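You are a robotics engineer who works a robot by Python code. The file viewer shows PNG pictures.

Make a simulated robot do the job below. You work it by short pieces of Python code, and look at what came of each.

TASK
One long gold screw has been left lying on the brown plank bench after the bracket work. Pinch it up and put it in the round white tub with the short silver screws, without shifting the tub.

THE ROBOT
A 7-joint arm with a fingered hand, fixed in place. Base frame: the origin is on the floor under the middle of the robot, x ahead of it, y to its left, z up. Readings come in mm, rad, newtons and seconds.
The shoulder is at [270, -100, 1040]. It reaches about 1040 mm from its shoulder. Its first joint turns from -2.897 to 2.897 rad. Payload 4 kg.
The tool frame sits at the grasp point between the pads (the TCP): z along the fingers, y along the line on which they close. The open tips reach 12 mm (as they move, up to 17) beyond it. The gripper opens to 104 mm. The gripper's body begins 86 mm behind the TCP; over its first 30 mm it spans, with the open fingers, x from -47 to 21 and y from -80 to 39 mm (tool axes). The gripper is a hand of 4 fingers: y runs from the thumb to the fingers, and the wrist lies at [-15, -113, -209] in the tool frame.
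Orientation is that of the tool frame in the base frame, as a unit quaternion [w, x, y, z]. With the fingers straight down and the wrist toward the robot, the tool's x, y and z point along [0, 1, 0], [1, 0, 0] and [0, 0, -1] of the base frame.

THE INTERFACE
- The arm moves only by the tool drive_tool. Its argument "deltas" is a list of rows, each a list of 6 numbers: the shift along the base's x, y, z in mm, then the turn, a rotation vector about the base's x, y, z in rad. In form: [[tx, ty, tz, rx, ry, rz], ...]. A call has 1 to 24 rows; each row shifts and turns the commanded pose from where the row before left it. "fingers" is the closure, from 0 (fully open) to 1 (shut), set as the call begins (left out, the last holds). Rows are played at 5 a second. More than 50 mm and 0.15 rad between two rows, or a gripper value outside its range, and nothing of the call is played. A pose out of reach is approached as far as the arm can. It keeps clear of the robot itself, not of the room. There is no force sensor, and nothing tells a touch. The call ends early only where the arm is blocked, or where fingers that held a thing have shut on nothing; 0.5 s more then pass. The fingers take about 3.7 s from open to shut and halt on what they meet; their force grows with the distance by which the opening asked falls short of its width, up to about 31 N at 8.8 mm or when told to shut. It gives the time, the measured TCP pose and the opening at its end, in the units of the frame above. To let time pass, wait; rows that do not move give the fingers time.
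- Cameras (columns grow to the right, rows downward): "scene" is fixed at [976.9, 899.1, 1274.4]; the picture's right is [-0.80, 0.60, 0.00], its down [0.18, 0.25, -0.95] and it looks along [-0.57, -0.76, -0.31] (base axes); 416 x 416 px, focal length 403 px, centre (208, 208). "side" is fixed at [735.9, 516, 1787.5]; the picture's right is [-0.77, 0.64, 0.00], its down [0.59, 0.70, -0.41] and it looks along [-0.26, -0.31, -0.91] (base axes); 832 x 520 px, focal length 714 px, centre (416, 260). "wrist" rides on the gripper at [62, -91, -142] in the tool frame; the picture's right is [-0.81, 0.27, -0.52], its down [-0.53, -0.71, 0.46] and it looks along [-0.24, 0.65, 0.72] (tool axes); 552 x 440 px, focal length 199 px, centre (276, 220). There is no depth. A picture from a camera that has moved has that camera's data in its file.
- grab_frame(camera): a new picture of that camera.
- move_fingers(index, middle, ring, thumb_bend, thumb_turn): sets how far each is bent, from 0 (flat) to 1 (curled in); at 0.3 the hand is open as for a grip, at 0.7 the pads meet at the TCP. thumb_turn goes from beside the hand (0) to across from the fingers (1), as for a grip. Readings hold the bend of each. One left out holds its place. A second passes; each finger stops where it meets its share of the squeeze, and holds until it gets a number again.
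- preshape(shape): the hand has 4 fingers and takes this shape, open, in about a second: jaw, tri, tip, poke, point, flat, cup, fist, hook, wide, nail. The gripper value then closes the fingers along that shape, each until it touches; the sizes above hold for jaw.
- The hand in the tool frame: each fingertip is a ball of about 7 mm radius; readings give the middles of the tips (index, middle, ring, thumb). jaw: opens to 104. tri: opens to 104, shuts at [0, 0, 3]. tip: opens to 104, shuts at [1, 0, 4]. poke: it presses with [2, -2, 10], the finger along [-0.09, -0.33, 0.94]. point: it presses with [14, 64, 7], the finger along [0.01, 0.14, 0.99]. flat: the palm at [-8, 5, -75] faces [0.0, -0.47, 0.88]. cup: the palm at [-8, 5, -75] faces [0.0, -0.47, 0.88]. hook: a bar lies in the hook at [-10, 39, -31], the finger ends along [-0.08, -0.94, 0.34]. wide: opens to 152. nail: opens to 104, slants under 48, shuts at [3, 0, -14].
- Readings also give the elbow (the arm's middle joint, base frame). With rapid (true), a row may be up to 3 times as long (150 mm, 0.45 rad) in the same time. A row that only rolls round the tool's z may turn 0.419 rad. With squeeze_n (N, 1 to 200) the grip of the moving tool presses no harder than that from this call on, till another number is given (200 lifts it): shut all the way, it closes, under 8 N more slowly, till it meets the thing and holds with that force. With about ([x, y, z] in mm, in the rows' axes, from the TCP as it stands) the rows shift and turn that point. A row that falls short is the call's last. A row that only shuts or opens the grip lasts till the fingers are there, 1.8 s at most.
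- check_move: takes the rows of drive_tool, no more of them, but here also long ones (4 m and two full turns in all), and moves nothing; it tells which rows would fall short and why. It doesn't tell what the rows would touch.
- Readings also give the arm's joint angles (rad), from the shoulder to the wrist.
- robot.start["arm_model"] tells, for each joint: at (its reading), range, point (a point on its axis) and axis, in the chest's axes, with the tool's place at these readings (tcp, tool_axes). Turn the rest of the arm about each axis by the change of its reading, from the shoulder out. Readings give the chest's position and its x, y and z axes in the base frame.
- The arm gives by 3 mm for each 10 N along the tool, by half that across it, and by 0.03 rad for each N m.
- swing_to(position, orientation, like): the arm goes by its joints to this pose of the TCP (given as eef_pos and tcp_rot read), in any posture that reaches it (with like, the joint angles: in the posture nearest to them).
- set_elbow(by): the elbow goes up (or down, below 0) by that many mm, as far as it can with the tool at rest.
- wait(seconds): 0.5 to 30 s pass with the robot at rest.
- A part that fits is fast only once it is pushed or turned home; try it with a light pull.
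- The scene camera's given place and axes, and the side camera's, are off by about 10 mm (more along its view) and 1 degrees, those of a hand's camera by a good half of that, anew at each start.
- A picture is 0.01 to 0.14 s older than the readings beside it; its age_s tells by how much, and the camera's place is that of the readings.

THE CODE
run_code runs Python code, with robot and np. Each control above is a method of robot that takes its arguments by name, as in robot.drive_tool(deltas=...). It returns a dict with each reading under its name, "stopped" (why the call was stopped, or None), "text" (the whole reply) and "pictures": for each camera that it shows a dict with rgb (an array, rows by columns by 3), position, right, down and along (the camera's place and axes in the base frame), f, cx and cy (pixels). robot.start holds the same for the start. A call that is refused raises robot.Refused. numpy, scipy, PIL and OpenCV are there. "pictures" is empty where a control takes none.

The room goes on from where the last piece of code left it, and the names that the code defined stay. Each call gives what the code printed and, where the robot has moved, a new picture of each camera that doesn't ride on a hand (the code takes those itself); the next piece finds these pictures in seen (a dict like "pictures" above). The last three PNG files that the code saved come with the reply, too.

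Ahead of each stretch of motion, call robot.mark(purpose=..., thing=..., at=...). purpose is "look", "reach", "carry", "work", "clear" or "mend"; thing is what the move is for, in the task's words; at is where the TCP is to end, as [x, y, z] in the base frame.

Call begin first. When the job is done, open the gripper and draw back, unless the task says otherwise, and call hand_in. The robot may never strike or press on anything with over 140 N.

Request:
begin()

```text
The code runs in /workdir/runs/start0.
t: 0.0
eef_pos: [310.6, 512.3, 1098.7]
tcp_rot: [0.0, 0.707, 0.707, -0.001]
finger_gap: 103.6
shape: jaw
bend: [0.3, 0.3, 0.3, 0.3, 0.97]
fingertips: [[6.1, 58.4, 2.4], [-11.0, 59.1, 3.6], [-27.9, 59.1, -0.1], [0.2, -59.0, 2.0]]
joint angles: [-1.796, 0.489, -0.15, 1.424, -0.59, 1.346, 1.829]
elbow: [226.1, 129.1, 1396.8]
chest position: [271.5, 1.1, 1038.8]
chest axes: [[1.0, 0.0, -0.0012], [0.0, 1.0, -0.0006], [0.0012, 0.0006, 1.0]]
at 0 s; pictures: scene, side
```

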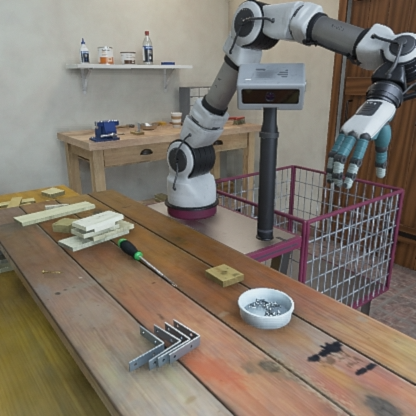

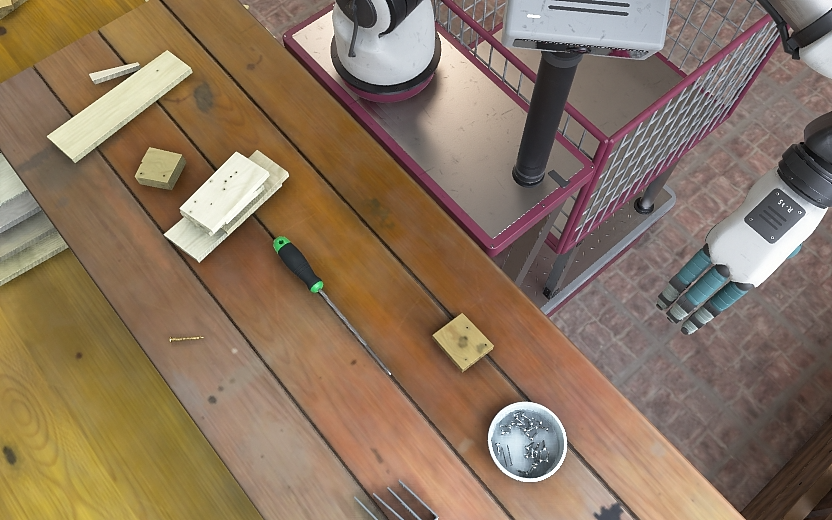

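```python
from PIL import Image
import json
S=robot.start
print({k:v for k,v in S.items() if k not in('pictures','text')})
P=S['pictures']
for k,p in P.items():
    print(k,{a:b for a,b in p.items() if a!='rgb'})
def crop(p,box,s,name):
    im=Image.fromarray(np.array(p['rgb']).astype(np.uint8)).crop(box)
    im=im.resize((im.width*s,im.height*s),Image.BICUBIC); im.save(name)
crop(P['side'],(156,318,216,358),14,'a.png')
crop(P['scene'],(26,255,76,290),16,'b.png')
w=robot.grab_frame(camera='wrist')
print(w['text'])
Image.fromarray(w['pictures']['wrist']['rgb']).save('c.png')
```

```text
{'stopped': None, 't': 0.0, 'eef_pos': [310.6, 512.3, 1098.7], 'tcp_rot': [0.0, 0.707, 0.707, -0.001], 'finger_gap': 103.6, 'shape': 'jaw', 'bend': [0.3, 0.3, 0.3, 0.3, 0.97], 'fingertips': [[6.1, 58.4, 2.4], [-11.0, 59.1, 3.6], [-27.9, 59.1, -0.1], [0.2, -59.0, 2.0]], 'joint angles': [-1.796, 0.489, -0.15, 1.424, -0.59, 1.346, 1.829], 'elbow': [226.1, 129.1, 1396.8], 'chest position': [271.5, 1.1, 1038.8], 'chest axes': [[1.0, 0.0, -0.0012], [0.0, 1.0, -0.0006], [0.0012, 0.0006, 1.0]], 'arm_model': {'at': [-1.79647, 0.48799, -0.14992, 1.42349, -0.58957, 1.34495, 1.82998], 'range': [[-2.86234, 2.86234], [-1.46608, 2.05949], [-2.56563, 2.56563], [0.03491, 2.56563], [-2.86234, 2.86234], [-2.00713, 2.00713], [-3.00197, 3.00197]], 'point': [[-1.1, -100.6, -143.1], [-1.2, -100.7, 0.9], [-14.7, -42.6, 113.3], [-48.1, 128.3, 357.0], [-59.8, 254.5, 355.2], [-76.2, 495.5, 271.2], [-34.0, 495.5, 215.4]], 'axis': [[0.0012, 0.0006, -1.0], [-0.9746, -0.2237, -0.0013], [-0.1059, 0.4564, 0.8835], [-0.9932, -0.0926, -0.0712], [-0.0643, 0.9423, -0.3284], [-0.7713, -0.2558, -0.5828], [0.6027, 0.0006, -0.7979]], 'slides': [False, False, False, False, False, False, False], 'tcp': [37.5, 510.6, 62.1], 'tool_axes':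 [[0.0, 1.0, 0.0008], [1.0, 0.0, 0.0012], [0.0012, 0.0008, -1.0]]}}
scene {'position': array([ 976.9,  899.1, 1274.4]), 'right': array([-0.8023,  0.5969,  0.    ]), 'down': array([ 0.1833,  0.2464, -0.9517]), 'along': array([-0.568 , -0.7636, -0.3071]), 'f': 402.6, 'cx': 208.0, 'cy': 208.0, 'age_s': 0.051}
wrist {'position': array([ 221.3,  574.4, 1242.3]), 'right': array([ 0.2764, -0.8098,  0.5175]), 'down': array([-0.7137, -0.5335, -0.4539]), 'along': array([ 0.6437, -0.2439, -0.7254]), 'f': 198.8, 'cx': 276.0, 'cy': 220.0, 'age_s': 0.023}
side {'position': array([ 735.9,  516. , 1787.5]), 'right': array([-0.7651,  0.6439,  0.    ]), 'down': array([ 0.5884,  0.6991, -0.4062]), 'along': array([-0.2616, -0.3108, -0.9138]), 'f': 714.3, 'cx': 416.0, 'cy': 260.0, 'age_s': 0.035}
taken
at 0 s; pictures: a.png, b.png, c.png
```

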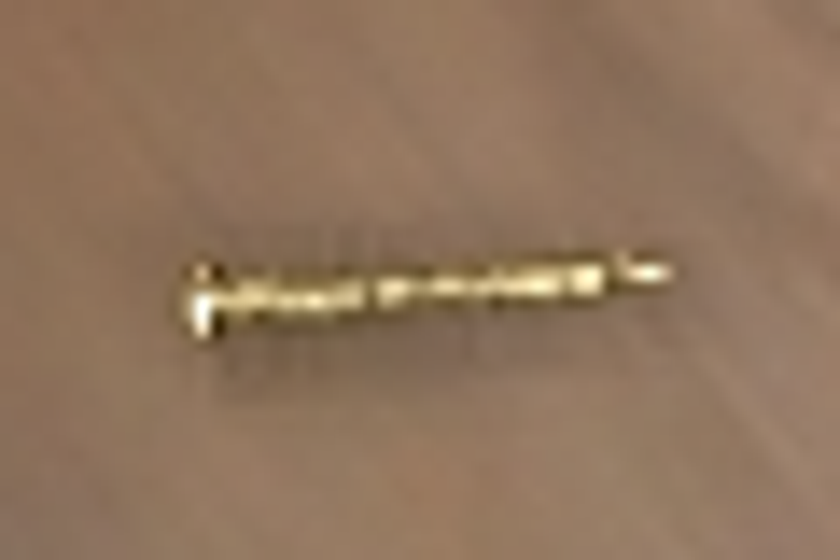

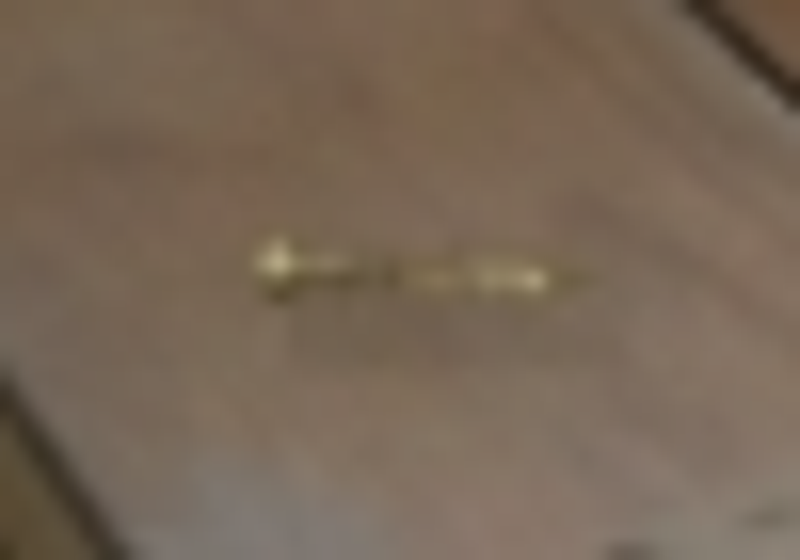

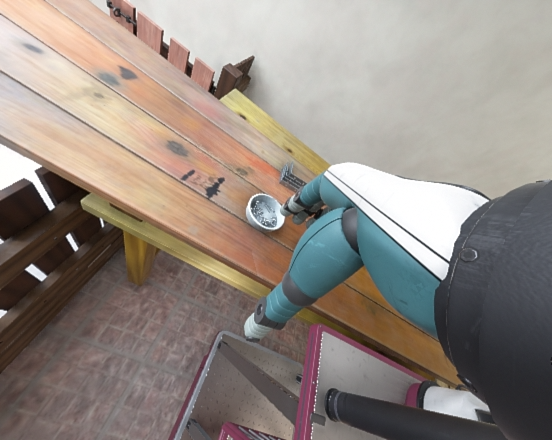

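```python
def ray(p,u,v):
    d=np.array(p['along'])+np.array(p['right'])*(u-p['cx'])/p['f']+np.array(p['down'])*(v-p['cy'])/p['f']
    return np.array(p['position'],float),d/np.linalg.norm(d)
def tri(*obs):
    A=np.zeros((3,3));b=np.zeros(3);R=[ray(*o) for o in obs]
    for o,d in R:
        M=np.eye(3)-np.outer(d,d);A+=M;b+=M@o
    x=np.linalg.solve(A,b)
    return x.round(1),[round(float(np.linalg.norm(np.cross(x-o,d))),1) for o,d in R]
def onz(p,u,v,z):
    o,d=ray(p,u,v);return (o+d*(z-o[2])/d[2]).round(1)
def proj(p,x):
    d=np.array(x)-p['position'];z=d@p['along']
    return np.array([p['cx']+p['f']*(d@p['right'])/z,p['cy']+p['f']*(d@p['down'])/z]).round(1)
sd,sc,w0=P['side'],P['scene'],w['pictures']['wrist']
print('head',tri((sd,156+203/14,318+303/14),(sc,26+275/16,255+268/16)))
print('tip',tri((sd,156+675/14,318+270/14),(sc,26+595/16,255+280/16)))
print('tub',tri((sd,527.5,441),(sc,266,303),(w0,265,211)))
crop(sd,(420,300,600,500),5,'a.png')
crop(sc,(190,250,310,340),8,'b.png')
crop(w0,(170,130,320,260),6,'c.png')
```

```text
head (array([799.9,  91.5, 892.3]), [1.5, 1.5])
tip (array([765.5, 115.6, 890. ]), [2.7, 2.7])
tub (array([534.6, 485.1, 905.1]), [2.1, 12.0, 10.4])
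at 0 s; pictures: a.png, b.png, c.png
```

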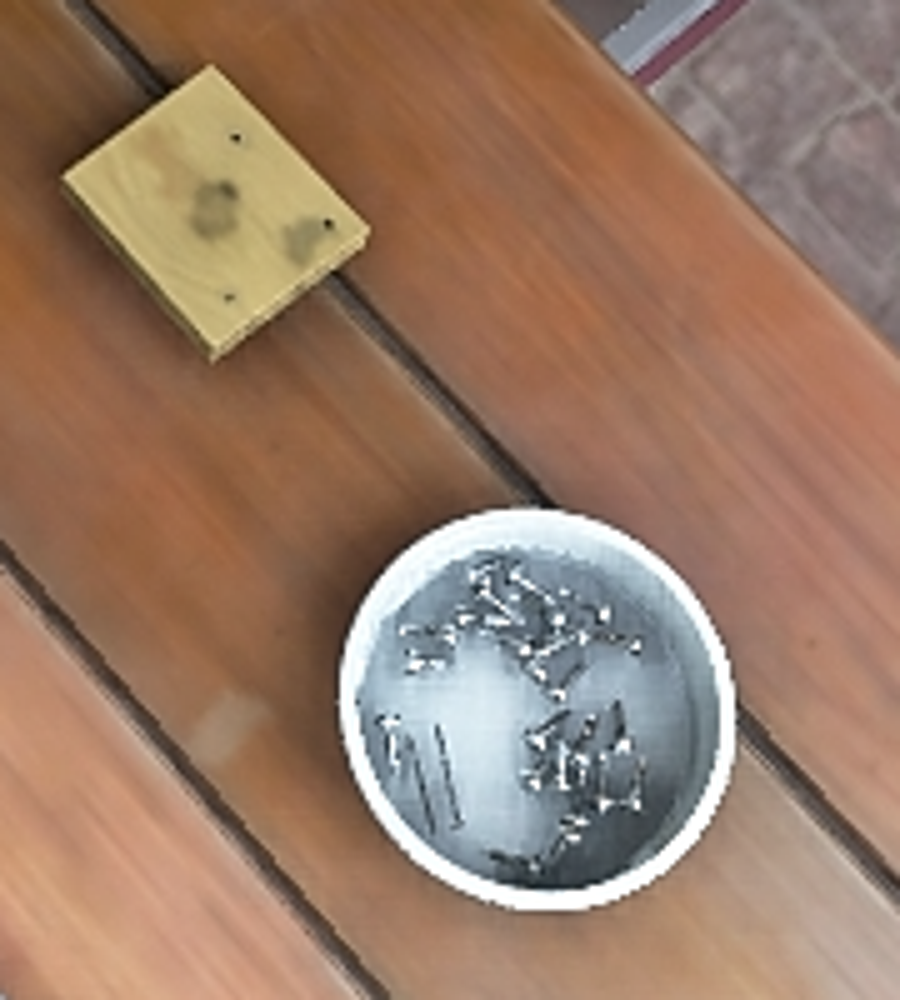

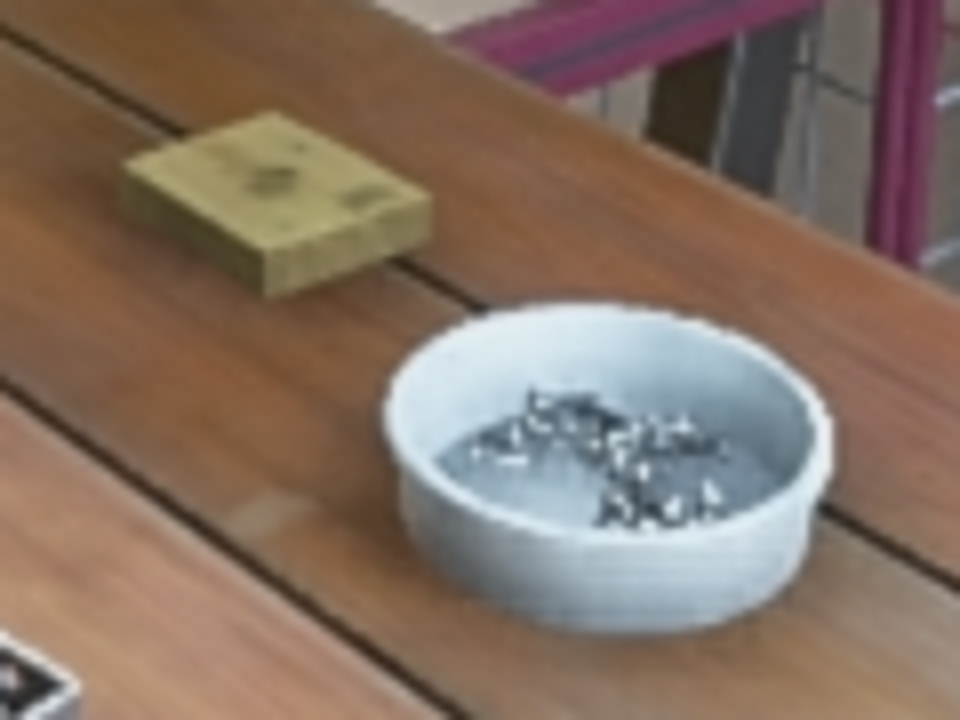

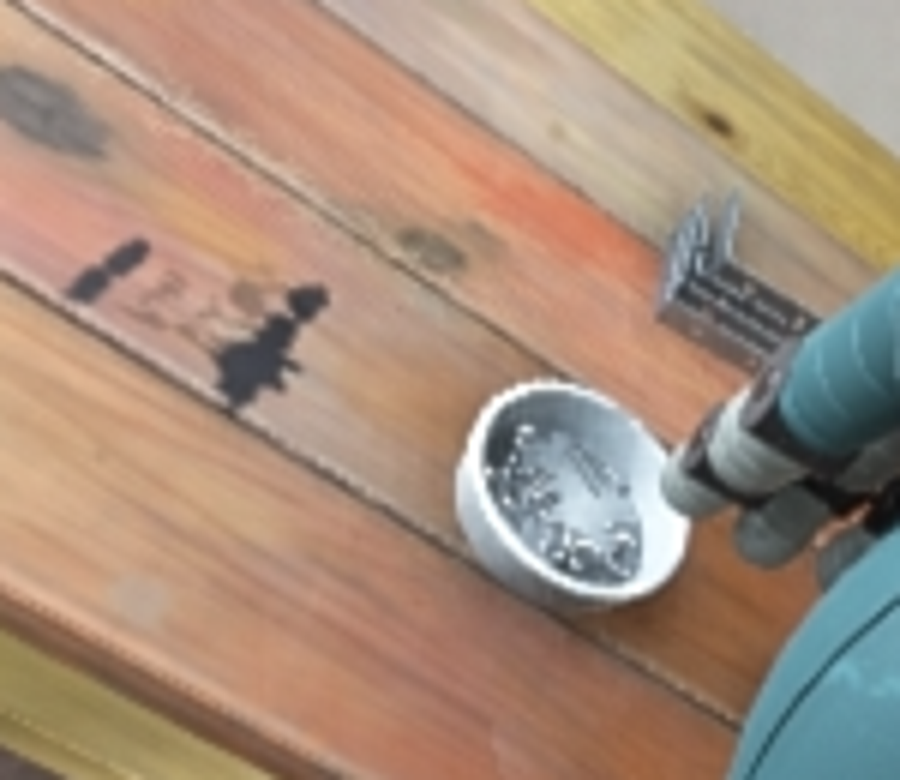

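```python
crop(sd,(640,230,820,350),6,'a.png')
crop(sc,(315,115,405,200),10,'b.png')
crop(sc,(0,180,208,416),5,'c.png')
from scipy.spatial.transform import Rotation as Rot
def RT(r):
    q=r['tcp_rot'];return Rot.from_quat([q[1],q[2],q[3],q[0]]).as_matrix(),np.array(r['eef_pos'])
R0,t0=RT(S)
for f in S['fingertips']:
    x=R0@f+t0;print(x.round(1),proj(sd,x),proj(sc,x),proj(w0,x))
```

```text
[ 369.   518.4 1096.2] [693.4 325.4] [359.8 187.2] [285.8 211.5]
[ 369.7  501.3 1095. ] [679.8 314.1] [350.9 185.9] [297.7 219.9]
[ 369.7  484.4 1098.8] [668.5 301. ] [342.8 181.9] [311.5 226.5]
[ 251.6  512.5 1096.8] [762.6 253.6] [393.6 176.7] [252.2 329.9]
at 0 s; pictures: a.png, b.png, c.png
```

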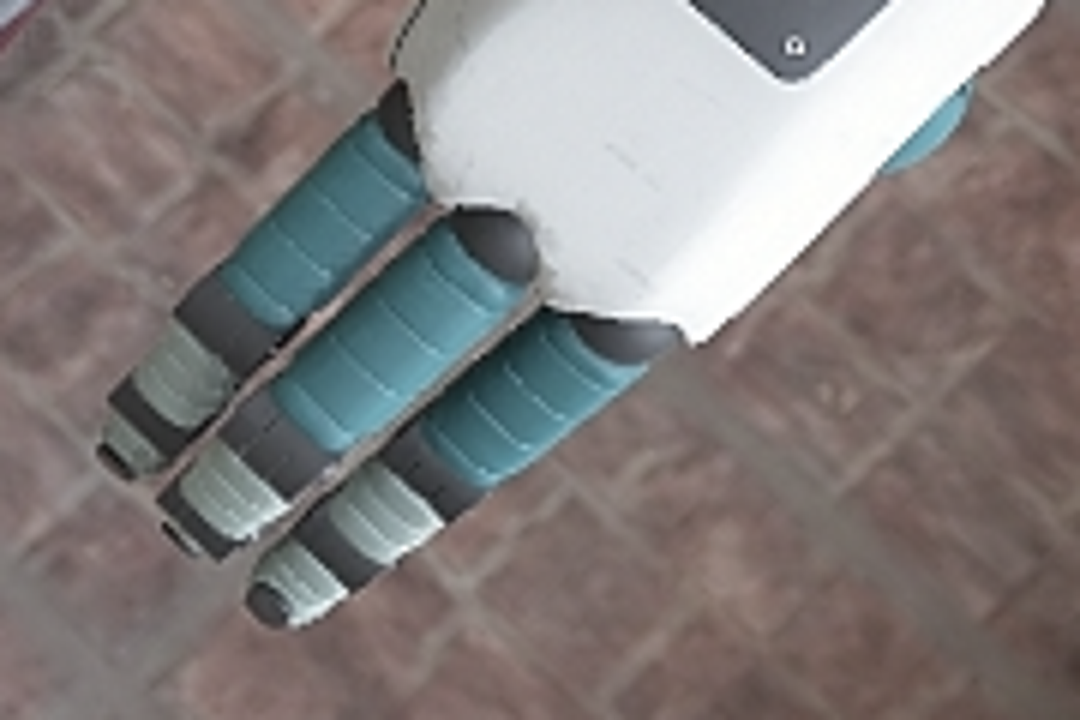

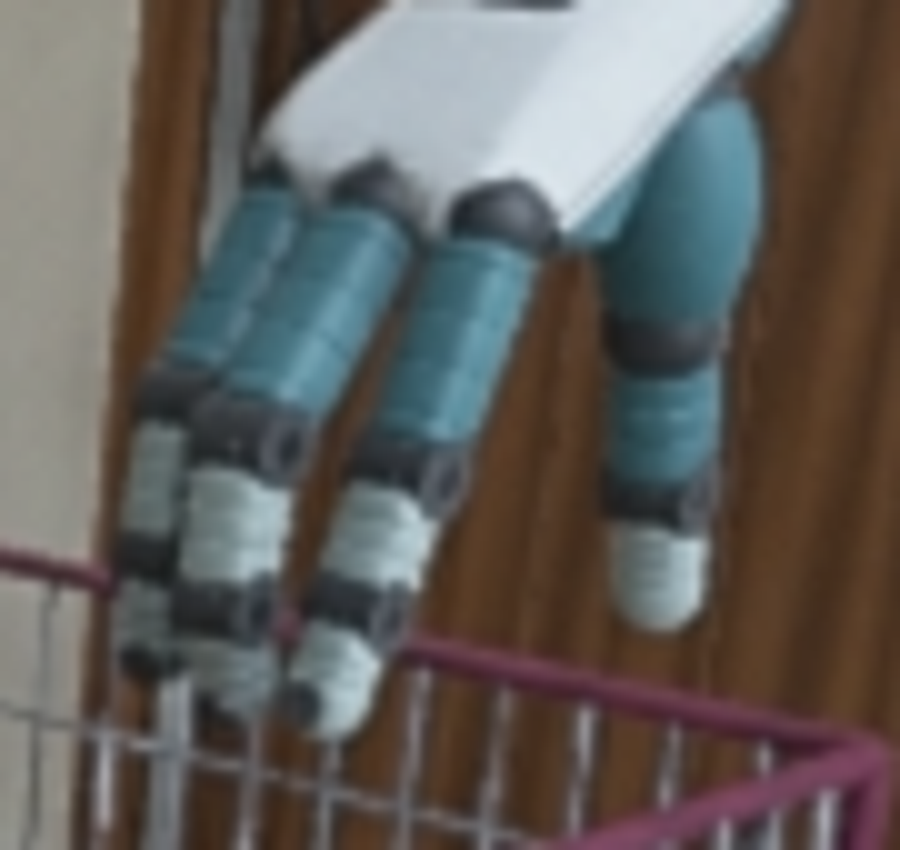

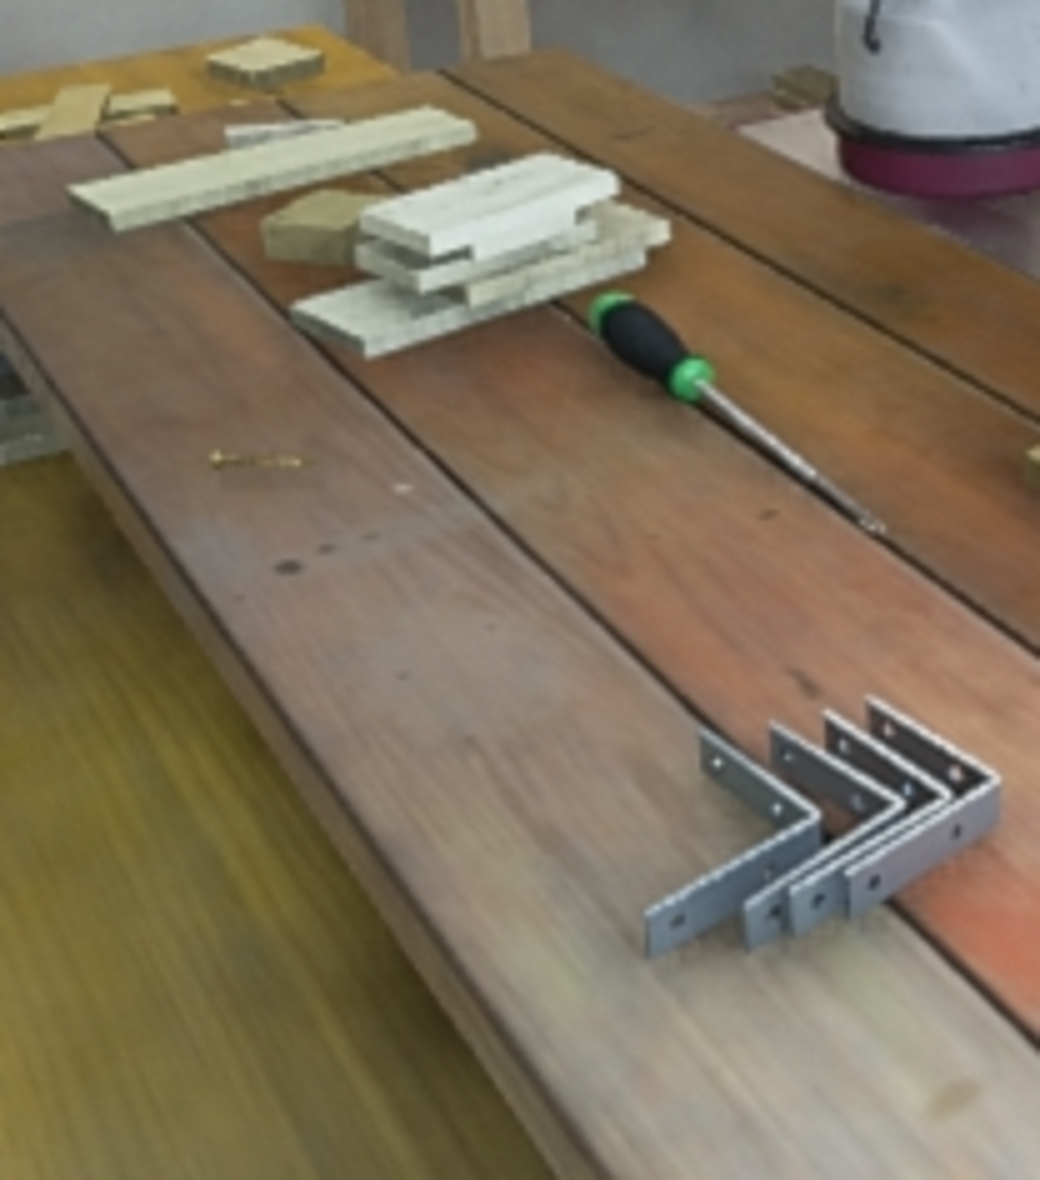

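```python
print(onz(sd,156+203/14,318+303/14,890),onz(sd,156+675/14,318+270/14,888))
def Ryaw(a):
    y=np.array([np.cos(a),np.sin(a),0]);z=np.array([0,0,-1.]);return np.c_[np.cross(y,z),y,z]
def rows(dp,dr,n):
    s=np.linspace(0,1,n+1);s=0.5*s+0.5*(3*s**2-2*s**3);d=np.diff(s)
    return [list(map(float,np.r_[np.array(dp)*k,np.array(dr)*k])) for k in d]
yaw=np.radians(54)
goal=np.array([783,103,1010.])
rw=rows(goal-t0,Rot.from_matrix(Ryaw(yaw)@R0.T).as_rotvec(),17)
print(max(np.linalg.norm(r[:3]) for r in rw))
print(robot.check_move(deltas=rw)['text'])
print(robot.check_move(deltas=rw+[[0,0,-130,0,0,0],[0,0,100,0,0,0],[-250,380,0,0,0,0]])['text'])
```

```text
[798.6  91.  890. ] [763.1 115.8 888. ]
46.387939368874584
every row is in reach
fingertips at the last pose, as now bent (base frame): [[810.0, 152.0, 1009.0], [825.0, 143.0, 1008.0], [838.0, 133.0, 1012.0], [746.0, 54.0, 1010.0]]
every row is in reach
fingertips at the last pose, as now bent (base frame): [[560.0, 532.0, 979.0], [575.0, 523.0, 978.0], [588.0, 513.0, 982.0], [496.0, 434.0, 980.0]]
at 0 s; pictures: scene, side
```

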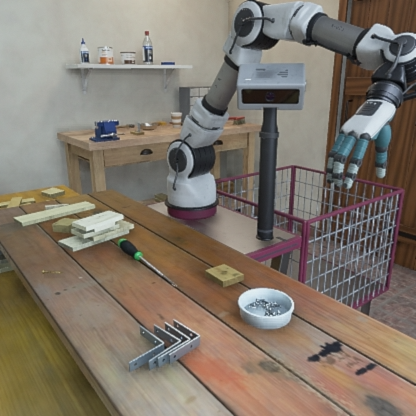

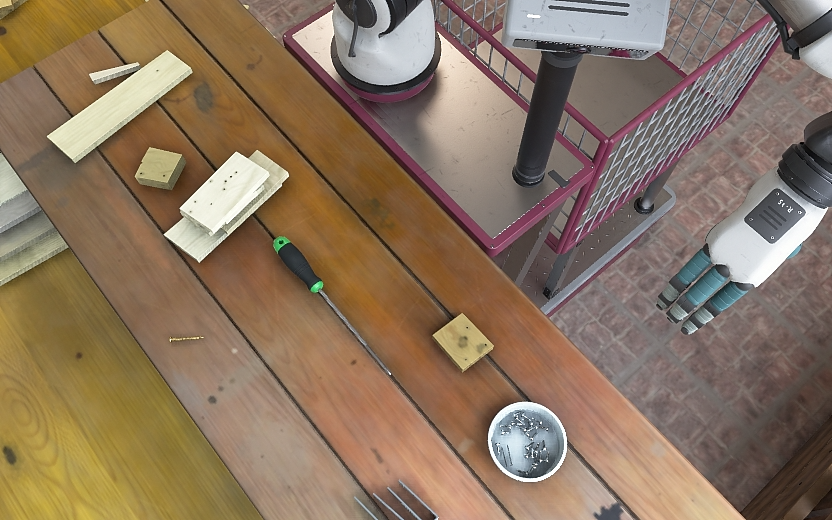

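```python
goal=np.array([745,135,1000.])
robot.mark(purpose='reach',thing='long gold screw',at=goal.tolist())
r=robot.preshape(shape='nail');print(r['text'])
R1,t1=RT(r)
rw=rows(goal-t0,Rot.from_matrix(Ryaw(yaw)@R0.T).as_rotvec(),16)
r1=robot.drive_tool(deltas=rw,fingers=0.83);print(r1['text'])
cmd=goal.copy();cyaw=yaw
def snap():
    return {c:robot.grab_frame(camera=c)['pictures'][c] for c in('wrist','side','scene')}
s1=snap()
crop(s1['wrist'],(0,0,552,440),2,'a.png')
```

```text
t: 0.9
eef_pos: [310.6, 512.1, 1099.1]
tcp_rot: [0.0, 0.707, 0.707, -0.002]
finger_gap: 102.9
shape: nail
bend: [0.31, 0.9, 0.92, 0.3, 0.97]
fingertips: [[0.8, 57.8, 2.6], [-8.5, -3.0, -43.2], [-24.9, -7.2, -50.1], [0.2, -59.0, 2.0]]
joint angles: [-1.796, 0.487, -0.15, 1.422, -0.588, 1.346, 1.829]
elbow: [226.1, 129.1, 1396.8]
chest position: [271.5, 1.1, 1038.8]
chest axes: [[1.0, 0.0, -0.0012], [0.0, 1.0, -0.0006], [0.0012, 0.0006, 1.0]]
t: 5.3
eef_pos: [743.2, 133.8, 1000.8]
tcp_rot: [0.0, 0.309, 0.951, 0.003]
finger_gap: 17.2
shape: nail
bend: [0.72, 0.93, 0.95, 0.5, 1.0]
fingertips: [[3.3, 16.3, -14.1], [-8.9, -3.9, -47.5], [-24.6, -6.9, -54.6], [2.2, -17.3, -15.2]]
joint angles: [-0.208, 0.236, 0.115, 2.1, 0.942, 0.426, -1.431]
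elbow: [406.5, -65.1, 1445.3]
joints allow a turn about the tool's z of: [0.349, -3.316]
chest position: [270.7, -0.0, 1038.4]
chest axes: [[1.0, -0.0001, -0.0016], [0.0001, 1.0, 0.0005], [0.0016, -0.0005, 1.0]]
at 5 s; pictures: scene, side, a.png
```

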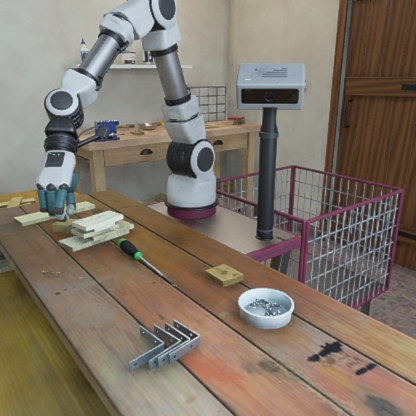

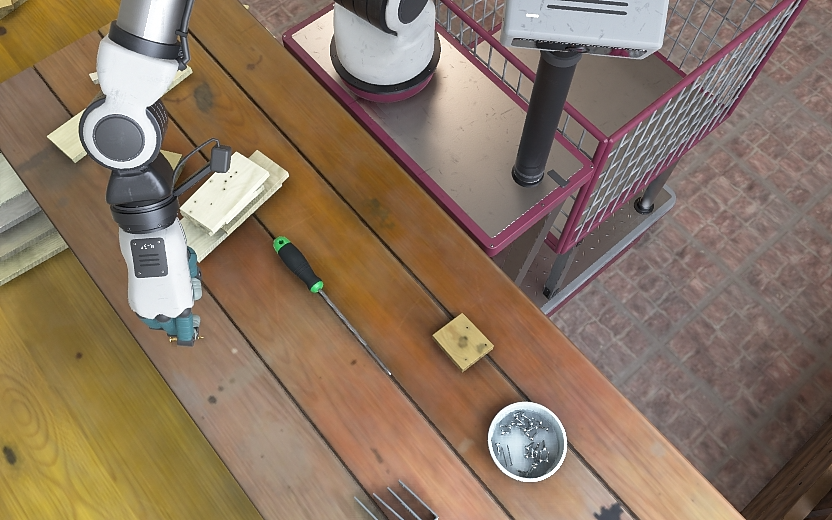

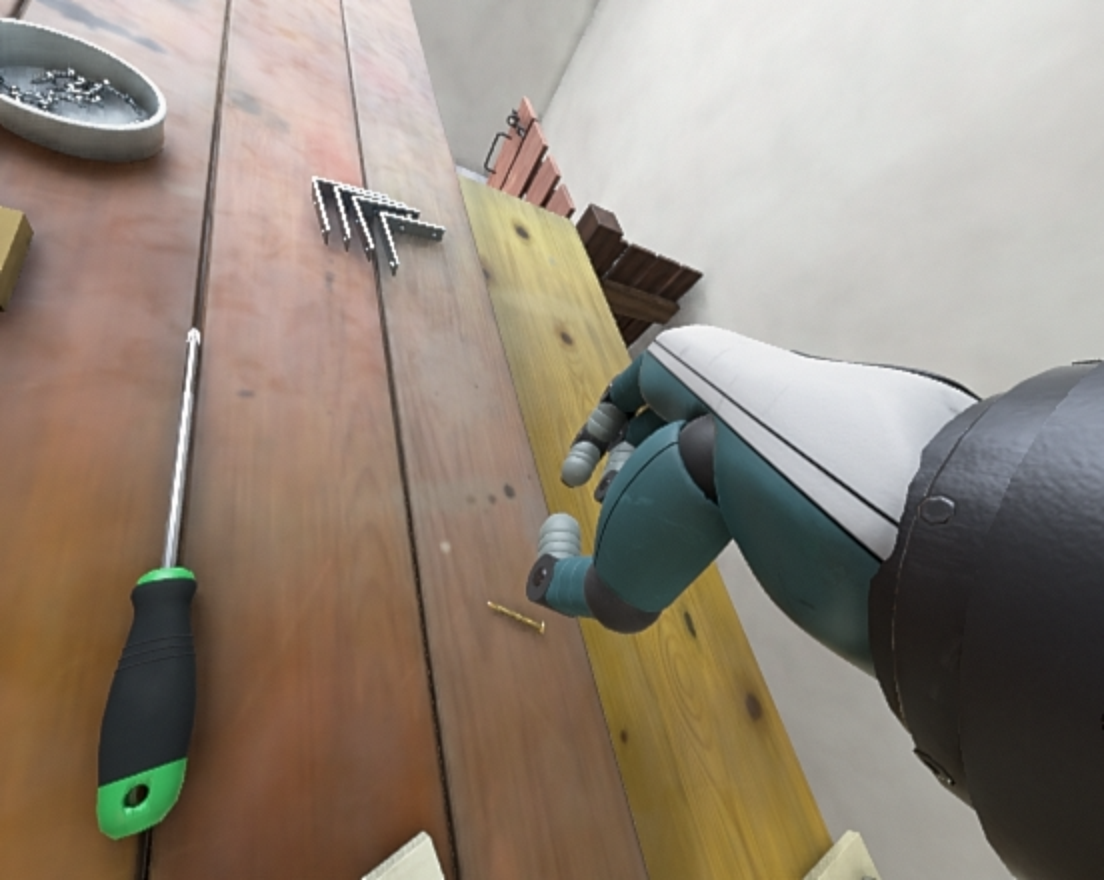

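```python
w1=s1['wrist']
crop(w1,(210,210,320,330),9,'a.png')
crop(sd,(156,320,266,420),9,'b.png')
crop(s1['scene'],(25,180,105,310),8,'c.png')
R1,t1=RT(r1)
for f in r1['fingertips']:
    x=R1@f+t1;print(x.round(1),proj(sd,x),proj(sc,x),proj(w1,x))
print(tri((sd,156+203/14,318+303/14),(w1,271.3,314)),tri((sd,156+675/14,318+270/14),(w1,243.5,301)))
print(tri((sc,26+275/16,255+268/16),(w1,271.3,314)))
```

```text
[ 750.1  148.8 1015. ] [199.6 317.3] [ 71.  218.5] [287.1 233.9]
[ 748.   125.1 1048.3] [181.2 290.7] [ 66.2 199.1] [319.3 245. ]
[ 758.9  113.4 1055.3] [165.1 286.8] [ 58.3 195.3] [342.2 255.8]
[ 731.2  121.  1015.9] [200.  289.8] [ 75.6 212.6] [278.7 266.4]
(array([799. ,  84.8, 875. ]), [1.0, 1.0]) (array([762.3, 110.5, 873.3]), [1.6, 1.6])
(array([796. ,  84.1, 886.4]), [4.3, 4.3])
at 5 s; pictures: a.png, b.png, c.png
```

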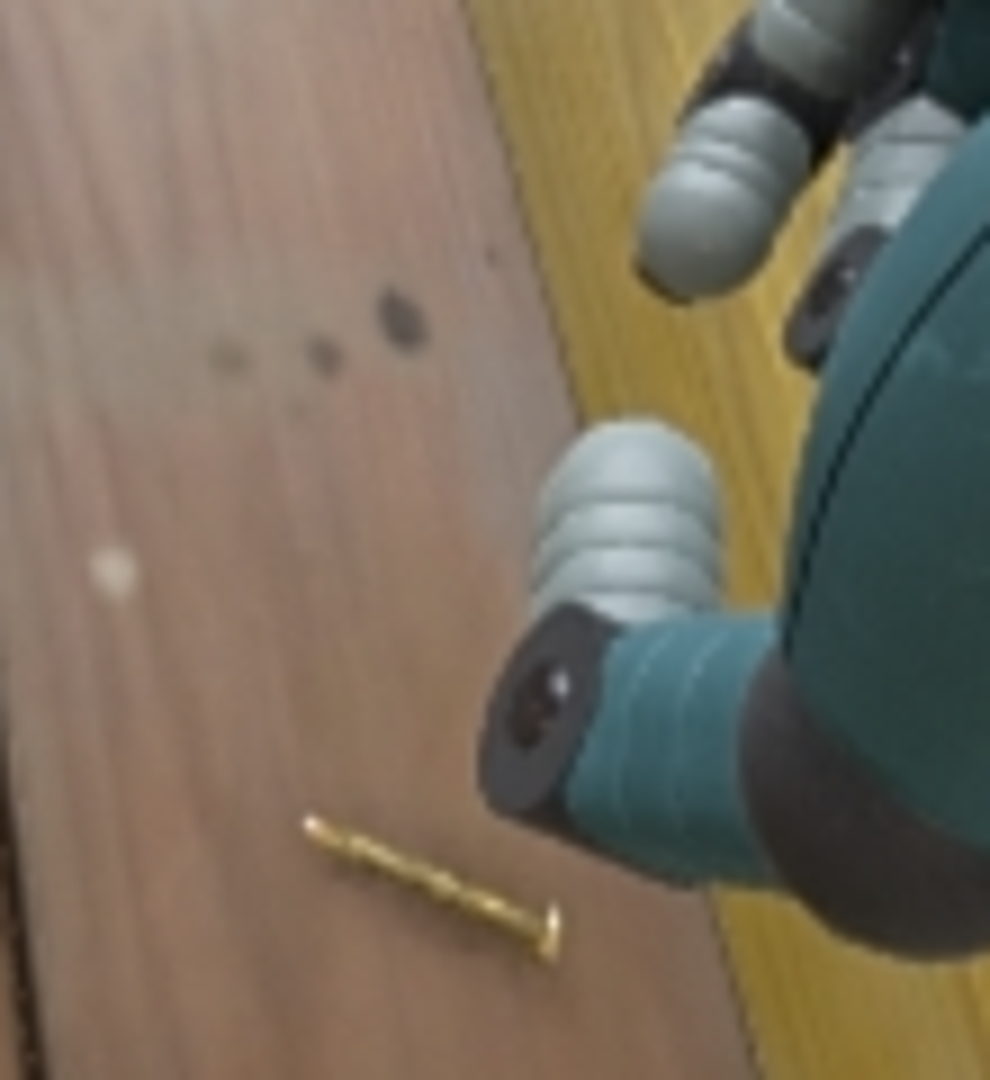

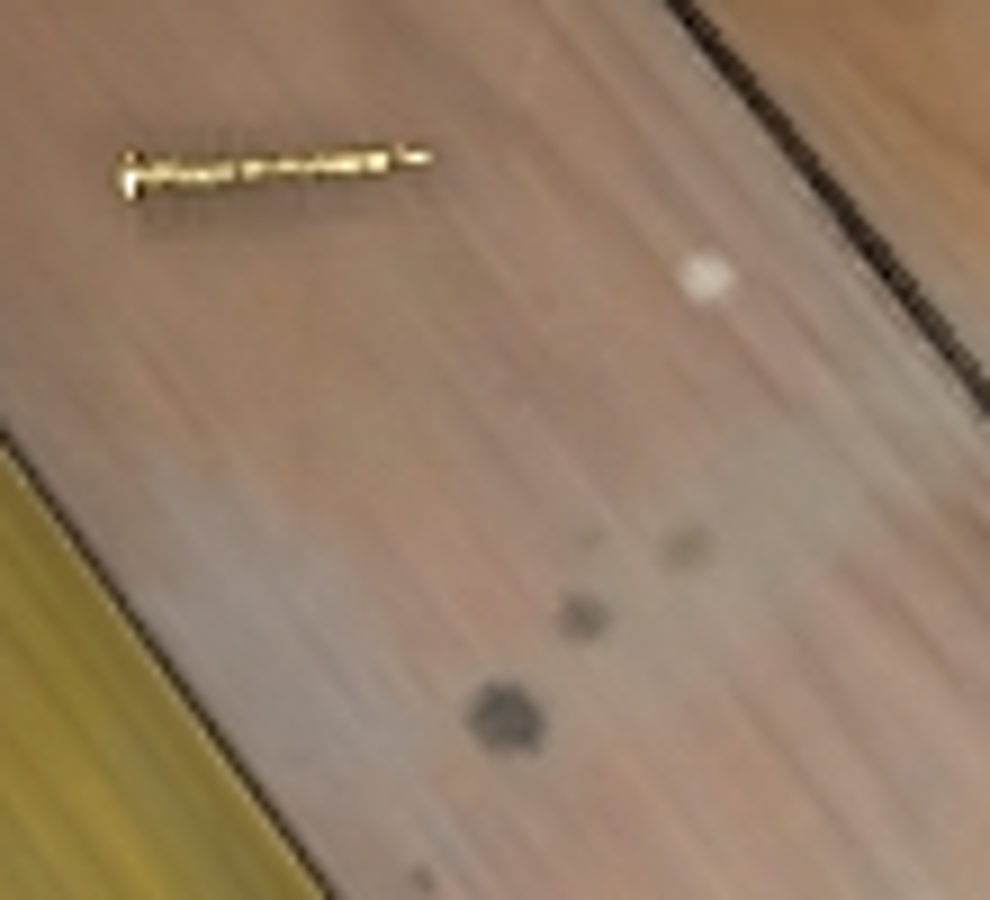

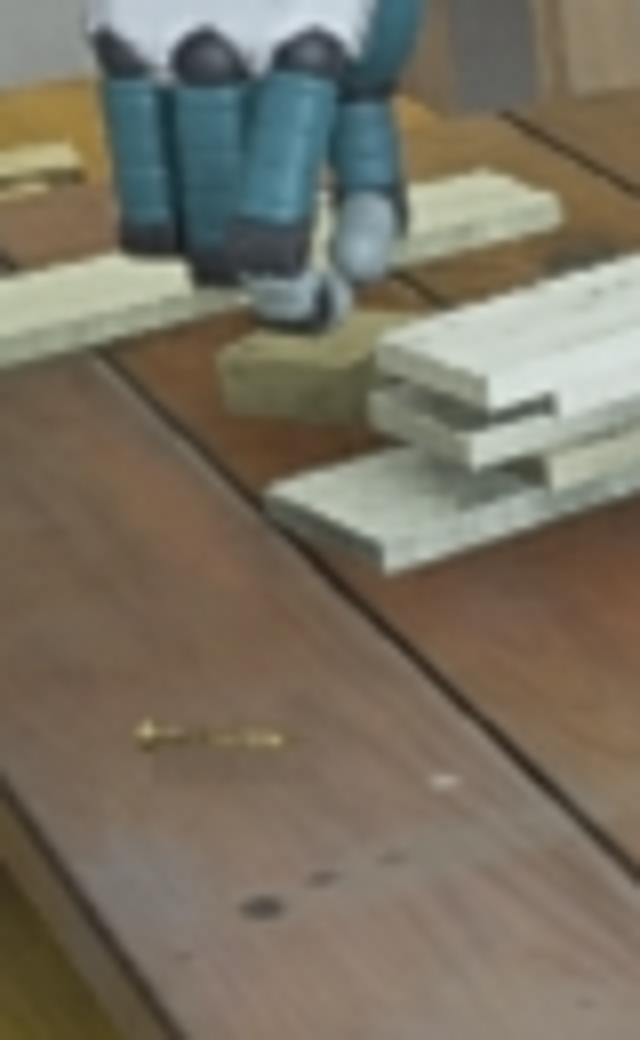

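```python
from scipy.optimize import least_squares
cams={'sd':(sd,'sd'),'sc':(sc,'sc'),'w0':(w0,'w'),'w1':(w1,'w')}
pts={
'head':(None,{'sd':(156+203/14,318+303/14),'sc':(26+275/16,255+268/16),'w1':(210+551/9,210+934/9)}),
'tip':(None,{'sd':(156+675/14,318+270/14),'sc':(26+595/16,255+280/16),'w1':(210+303/9,210+822/9)}),
'white':(0,{'sd':(156+707/9,320+277/9),'sc':(25+443/8,180+781/8),'w1':(210+113/9,210+574/9)}),
'big':(0,{'sd':(156+506/9,320+717/9),'sc':(25+262/8,180+907/8),'w1':(210+401/9,210+320/9)}),
'small':(0,{'sd':(156+583/9,320+617/9),'sc':(25+322/8,180+879/8),'w1':(210+323/9,210+355/9)}),
'third':(0,{'sd':(156+685/9,320+548/9),'sc':(25+392/8,180+858/8),'w1':(210+229/9,210+356/9)}),
'sdtip':(None,{'sd':(391,375.5),'sc':(176.5,285.8),'w1':(97,164)}),
'b1':(None,{'sd':(420+212/5,300+66/5),'sc':(190+272/8,250+112/8)}),
'b2':(None,{'sd':(420+62/5,300+178/5),'sc':(190+122/8,250+165/8)}),
'b3':(None,{'sd':(420+213/5,300+349/5),'sc':(190+265/8,250+252/8),'w1':(11.5,105.5)}),
'b4':(None,{'sd':(420+370/5,300+230/5),'sc':(190+432/8,250+195/8)}),
'patch':(0,{'sd':(420+230/5,300+728/5),'sc':(190+270/8,250+512/8)}),
'ink':(0,{'w0':(170+308/6,130+300/6),'sc':(313.5,358.5)}),
'ink2':(0,{'w0':(170+88/6,130+285/6),'sc':(371,366.5)}),
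}
known=[]
def addk(r,i,cam,uv,s=1.0):
    R,t=RT(r);known.append((R@r['fingertips'][i]+t,cam,uv,s))
addk(S,0,'sd',(640+292/6,230+586/6));addk(S,2,'sd',(640+135/6,230+440/6))
addk(S,0,'sc',(348,185));addk(S,3,'sc',(381,173.5))
addk(r1,3,'sc',(25+362/8,180+252/8));addk(r1,0,'sc',(25+322/8,180+300/8))
addk(r1,0,'w1',(210+703/9,210+236/9));addk(r1,3,'w1',(210+632/9,210+502/9),1.5)
addk(S,0,'w0',(170+697/6,130+485/6))
def corr(p,v):
    B=np.c_[p['right'],p['down'],p['along']]
    U,_,Vt=np.linalg.svd(B);B=U@Vt
    q=dict(p);q['position']=p['position']+B@v[:3]
    B2=B@Rot.from_rotvec(v[3:]).as_matrix()
    q['right'],q['down'],q['along']=B2.T;return q
def pj(p,x):
    d=np.array(x)-p['position'];z=d@p['along']
    return np.array([p['cx']+p['f']*(d@p['right'])/z,p['cy']+p['f']*(d@p['down'])/z])
def BA(verbose=True):
    names=list(pts);wc=[k for k in cams if cams[k][1]=='w']
    n0=19+6*len(wc)
    def un(x):
        V={'sd':x[:6],'sc':x[6:12],'w':x[12:18]}
        C={k:corr(p,V[g]+(x[19+6*wc.index(k):25+6*wc.index(k)] if g=='w' else 0)) for k,(p,g) in cams.items()}
        return C,x[18],dict(zip(names,x[n0:].reshape(-1,3)))
    def res(x):
        C,z,X=un(x);o=[]
        sg=np.r_[[7,7,12,.013,.013,.013]*2,[3.5,3.5,5,.008,.008,.008]]
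        o+=list(x[:18]/sg);o+=list(x[19:n0]/np.array([.4,.4,.4,.002,.002,.002]*len(wc)))
        for n,(h,ob) in pts.items():
            if h is not None:o.append((X[n][2]-z-h)/0.4)
            for c,uv in ob.items():o+=list((pj(C[c],X[n])-uv)/0.5)
        for x3,c,uv,s in known:o+=list((pj(C[c],x3)-uv)/s)
        return np.array(o)
    x0=np.r_[np.zeros(18),880,np.zeros(6*len(wc)),np.concatenate([tri(*[(cams[c][0],*uv) for c,uv in pts[n][1].items()])[0] for n in names])]
    s=least_squares(res,x0,x_scale='jac',loss='soft_l1',f_scale=2)
    C,z,X=un(s.x);sg=np.sqrt(np.diag(np.linalg.inv(s.jac.T@s.jac)))
    print('cost',s.cost,'z',z,'+-',sg[18]);print(s.x[:18].reshape(3,6).round(3))
    for i,n in enumerate(names):print(n,X[n].round(1),sg[n0+3*i:n0+3*i+3].round(1),{c:(pj(C[c],X[n])-uv).round(1).tolist() for c,uv in pts[n][1].items()})
    print([(c,(pj(C[c],x3)-uv).round(1).tolist()) for x3,c,uv,_ in known])
    return C,z,X
np.set_printoptions(suppress=True)
C,zb,X=BA()
print(tri((C['sd'],527.6,441.7),(C['sc'],266.2,302.5),(C['w0'],265.8,211)))
```

```text
cost 10.00496397498695 z 879.6473834074578 +- 1.2465615975511501
[[  4.527   3.406   0.362   0.009   0.001   0.002]
 [  5.979   0.29  -15.29   -0.005   0.012   0.008]
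 [ -1.216  -0.827   1.127  -0.002   0.004   0.008]]
head [791.4  87.3 884.2] [1.2 1.5 1.6] {'sd': [-0.0, -0.1], 'sc': [-0.2, 0.0], 'w1': [-0.1, -0.1]}
tip [756.3 111.9 881.5] [1.1 1.3 1.6] {'sd': [-0.5, 0.1], 'sc': [0.4, -0.1], 'w1': [-0.2, -0.0]}
white [735.4 152.6 879.6] [1.  1.2 1.3] {'sd': [0.0, -0.1], 'sc': [-0.1, -0.1], 'w1': [0.1, -0.1]}
big [793.9 188.6 879.7] [1.  1.2 1.3] {'sd': [0.2, 0.1], 'sc': [-0.1, -0.0], 'w1': [0.1, 0.2]}
small [777.5 183.6 879.6] [1.  1.2 1.3] {'sd': [0.2, 0.1], 'sc': [-0.1, -0.2], 'w1': [0.1, 0.1]}
third [760.5 184.7 879.7] [1.  1.2 1.3] {'sd': [0.3, 0.1], 'sc': [-0.1, 0.0], 'w1': [0.1, 0.2]}
sdtip [599.5 311.6 882.4] [0.9 1.1 1.5] {'sd': [-0.2, -0.4], 'sc': [0.1, 0.6], 'w1': [0.0, -0.3]}
b1 [475.5 310.3 893.7] [1.3 1.4 2.2] {'sd': [-0.2, 0.0], 'sc': [0.4, -0.0]}
b2 [525.7 308.2 892.6] [1.1 1.3 2. ] {'sd': [0.0, -0.0], 'sc': [-0.1, 0.0]}
b3 [526.6 368.4 893.8] [1.  1.1 1.6] {'sd': [-0.0, 0.2], 'sc': [0.1, -0.2], 'w1': [-0.0, 0.1]}
b4 [473.8 370.8 893.1] [1.3 1.3 2. ] {'sd': [0.1, -0.0], 'sc': [-0.1, 0.0]}
patch [584.6 440.9 879.6] [1.1 1.  1.3] {'sd': [-0.1, 0.0], 'sc': [0.2, -0.0]}
ink [554.7 613.2 879.7] [1.8 1.2 1.3] {'w0': [0.1, 0.0], 'sc': [0.0, 0.0]}
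ink2 [503.2 674.9 879.7] [1.9 1.1 1.3] {'w0': [-0.1, 0.0], 'sc': [-0.0, 0.0]}
[('sd', [-0.2, 0.1]), ('sd', [1.0, 0.1]), ('sc', [-0.5, -0.4]), ('sc', [-0.2, 0.5]), ('sc', [-0.5, 0.1]), ('sc', [-0.0, -0.1]), ('w1', [-0.2, -1.7]), ('w1', [-0.3, 1.7]), ('w0', [0.0, 0.6])]
(array([528.3, 489. , 903.8]), [1.0, 1.2, 2.1])
at 5 s; pictures: none, as the robot has not moved
```

```python
def go(goal,n,dyaw=0,**k):
    global cmd,cyaw
    goal=np.array(goal,float)
    r=robot.drive_tool(deltas=rows(goal-cmd,[0,0,dyaw],n),**k)
    cmd=goal;cyaw+=dyaw;print(r['stopped'],r['text']);return r
robot.mark(purpose='reach',thing='long gold screw',at=[778.5,97,872])
r2=go([779.5,97.5,897],5,np.radians(1))
s2=snap();w2=s2['wrist']
crop(w2,(200,150,320,290),8,'a.png')
crop(s2['scene'],(15,220,105,310),10,'b.png')
crop(s2['side'],(140,290,250,420),8,'c.png')
```

```text
None t: 6.7
eef_pos: [779.8, 95.4, 899.5]
tcp_rot: [-0.004, 0.302, 0.953, 0.002]
finger_gap: 17.2
shape: nail
bend: [0.72, 0.93, 0.95, 0.5, 1.0]
fingertips: [[3.3, 16.3, -14.1], [-8.9, -3.9, -47.5], [-24.6, -6.9, -54.6], [2.2, -17.3, -15.2]]
joint angles: [0.019, 0.473, 0.269, 2.098, 1.274, 0.33, -1.944]
elbow: [499.2, -96.5, 1401.1]
joints allow a turn about the tool's z of: [0.175, -3.316]
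chest position: [270.9, -0.1, 1038.3]
chest axes: [[1.0, 0.0001, -0.0018], [-0.0001, 1.0, 0.0006], [0.0018, -0.0006, 1.0]]
at 7 s; pictures: scene, side, a.png, b.png, c.png
```

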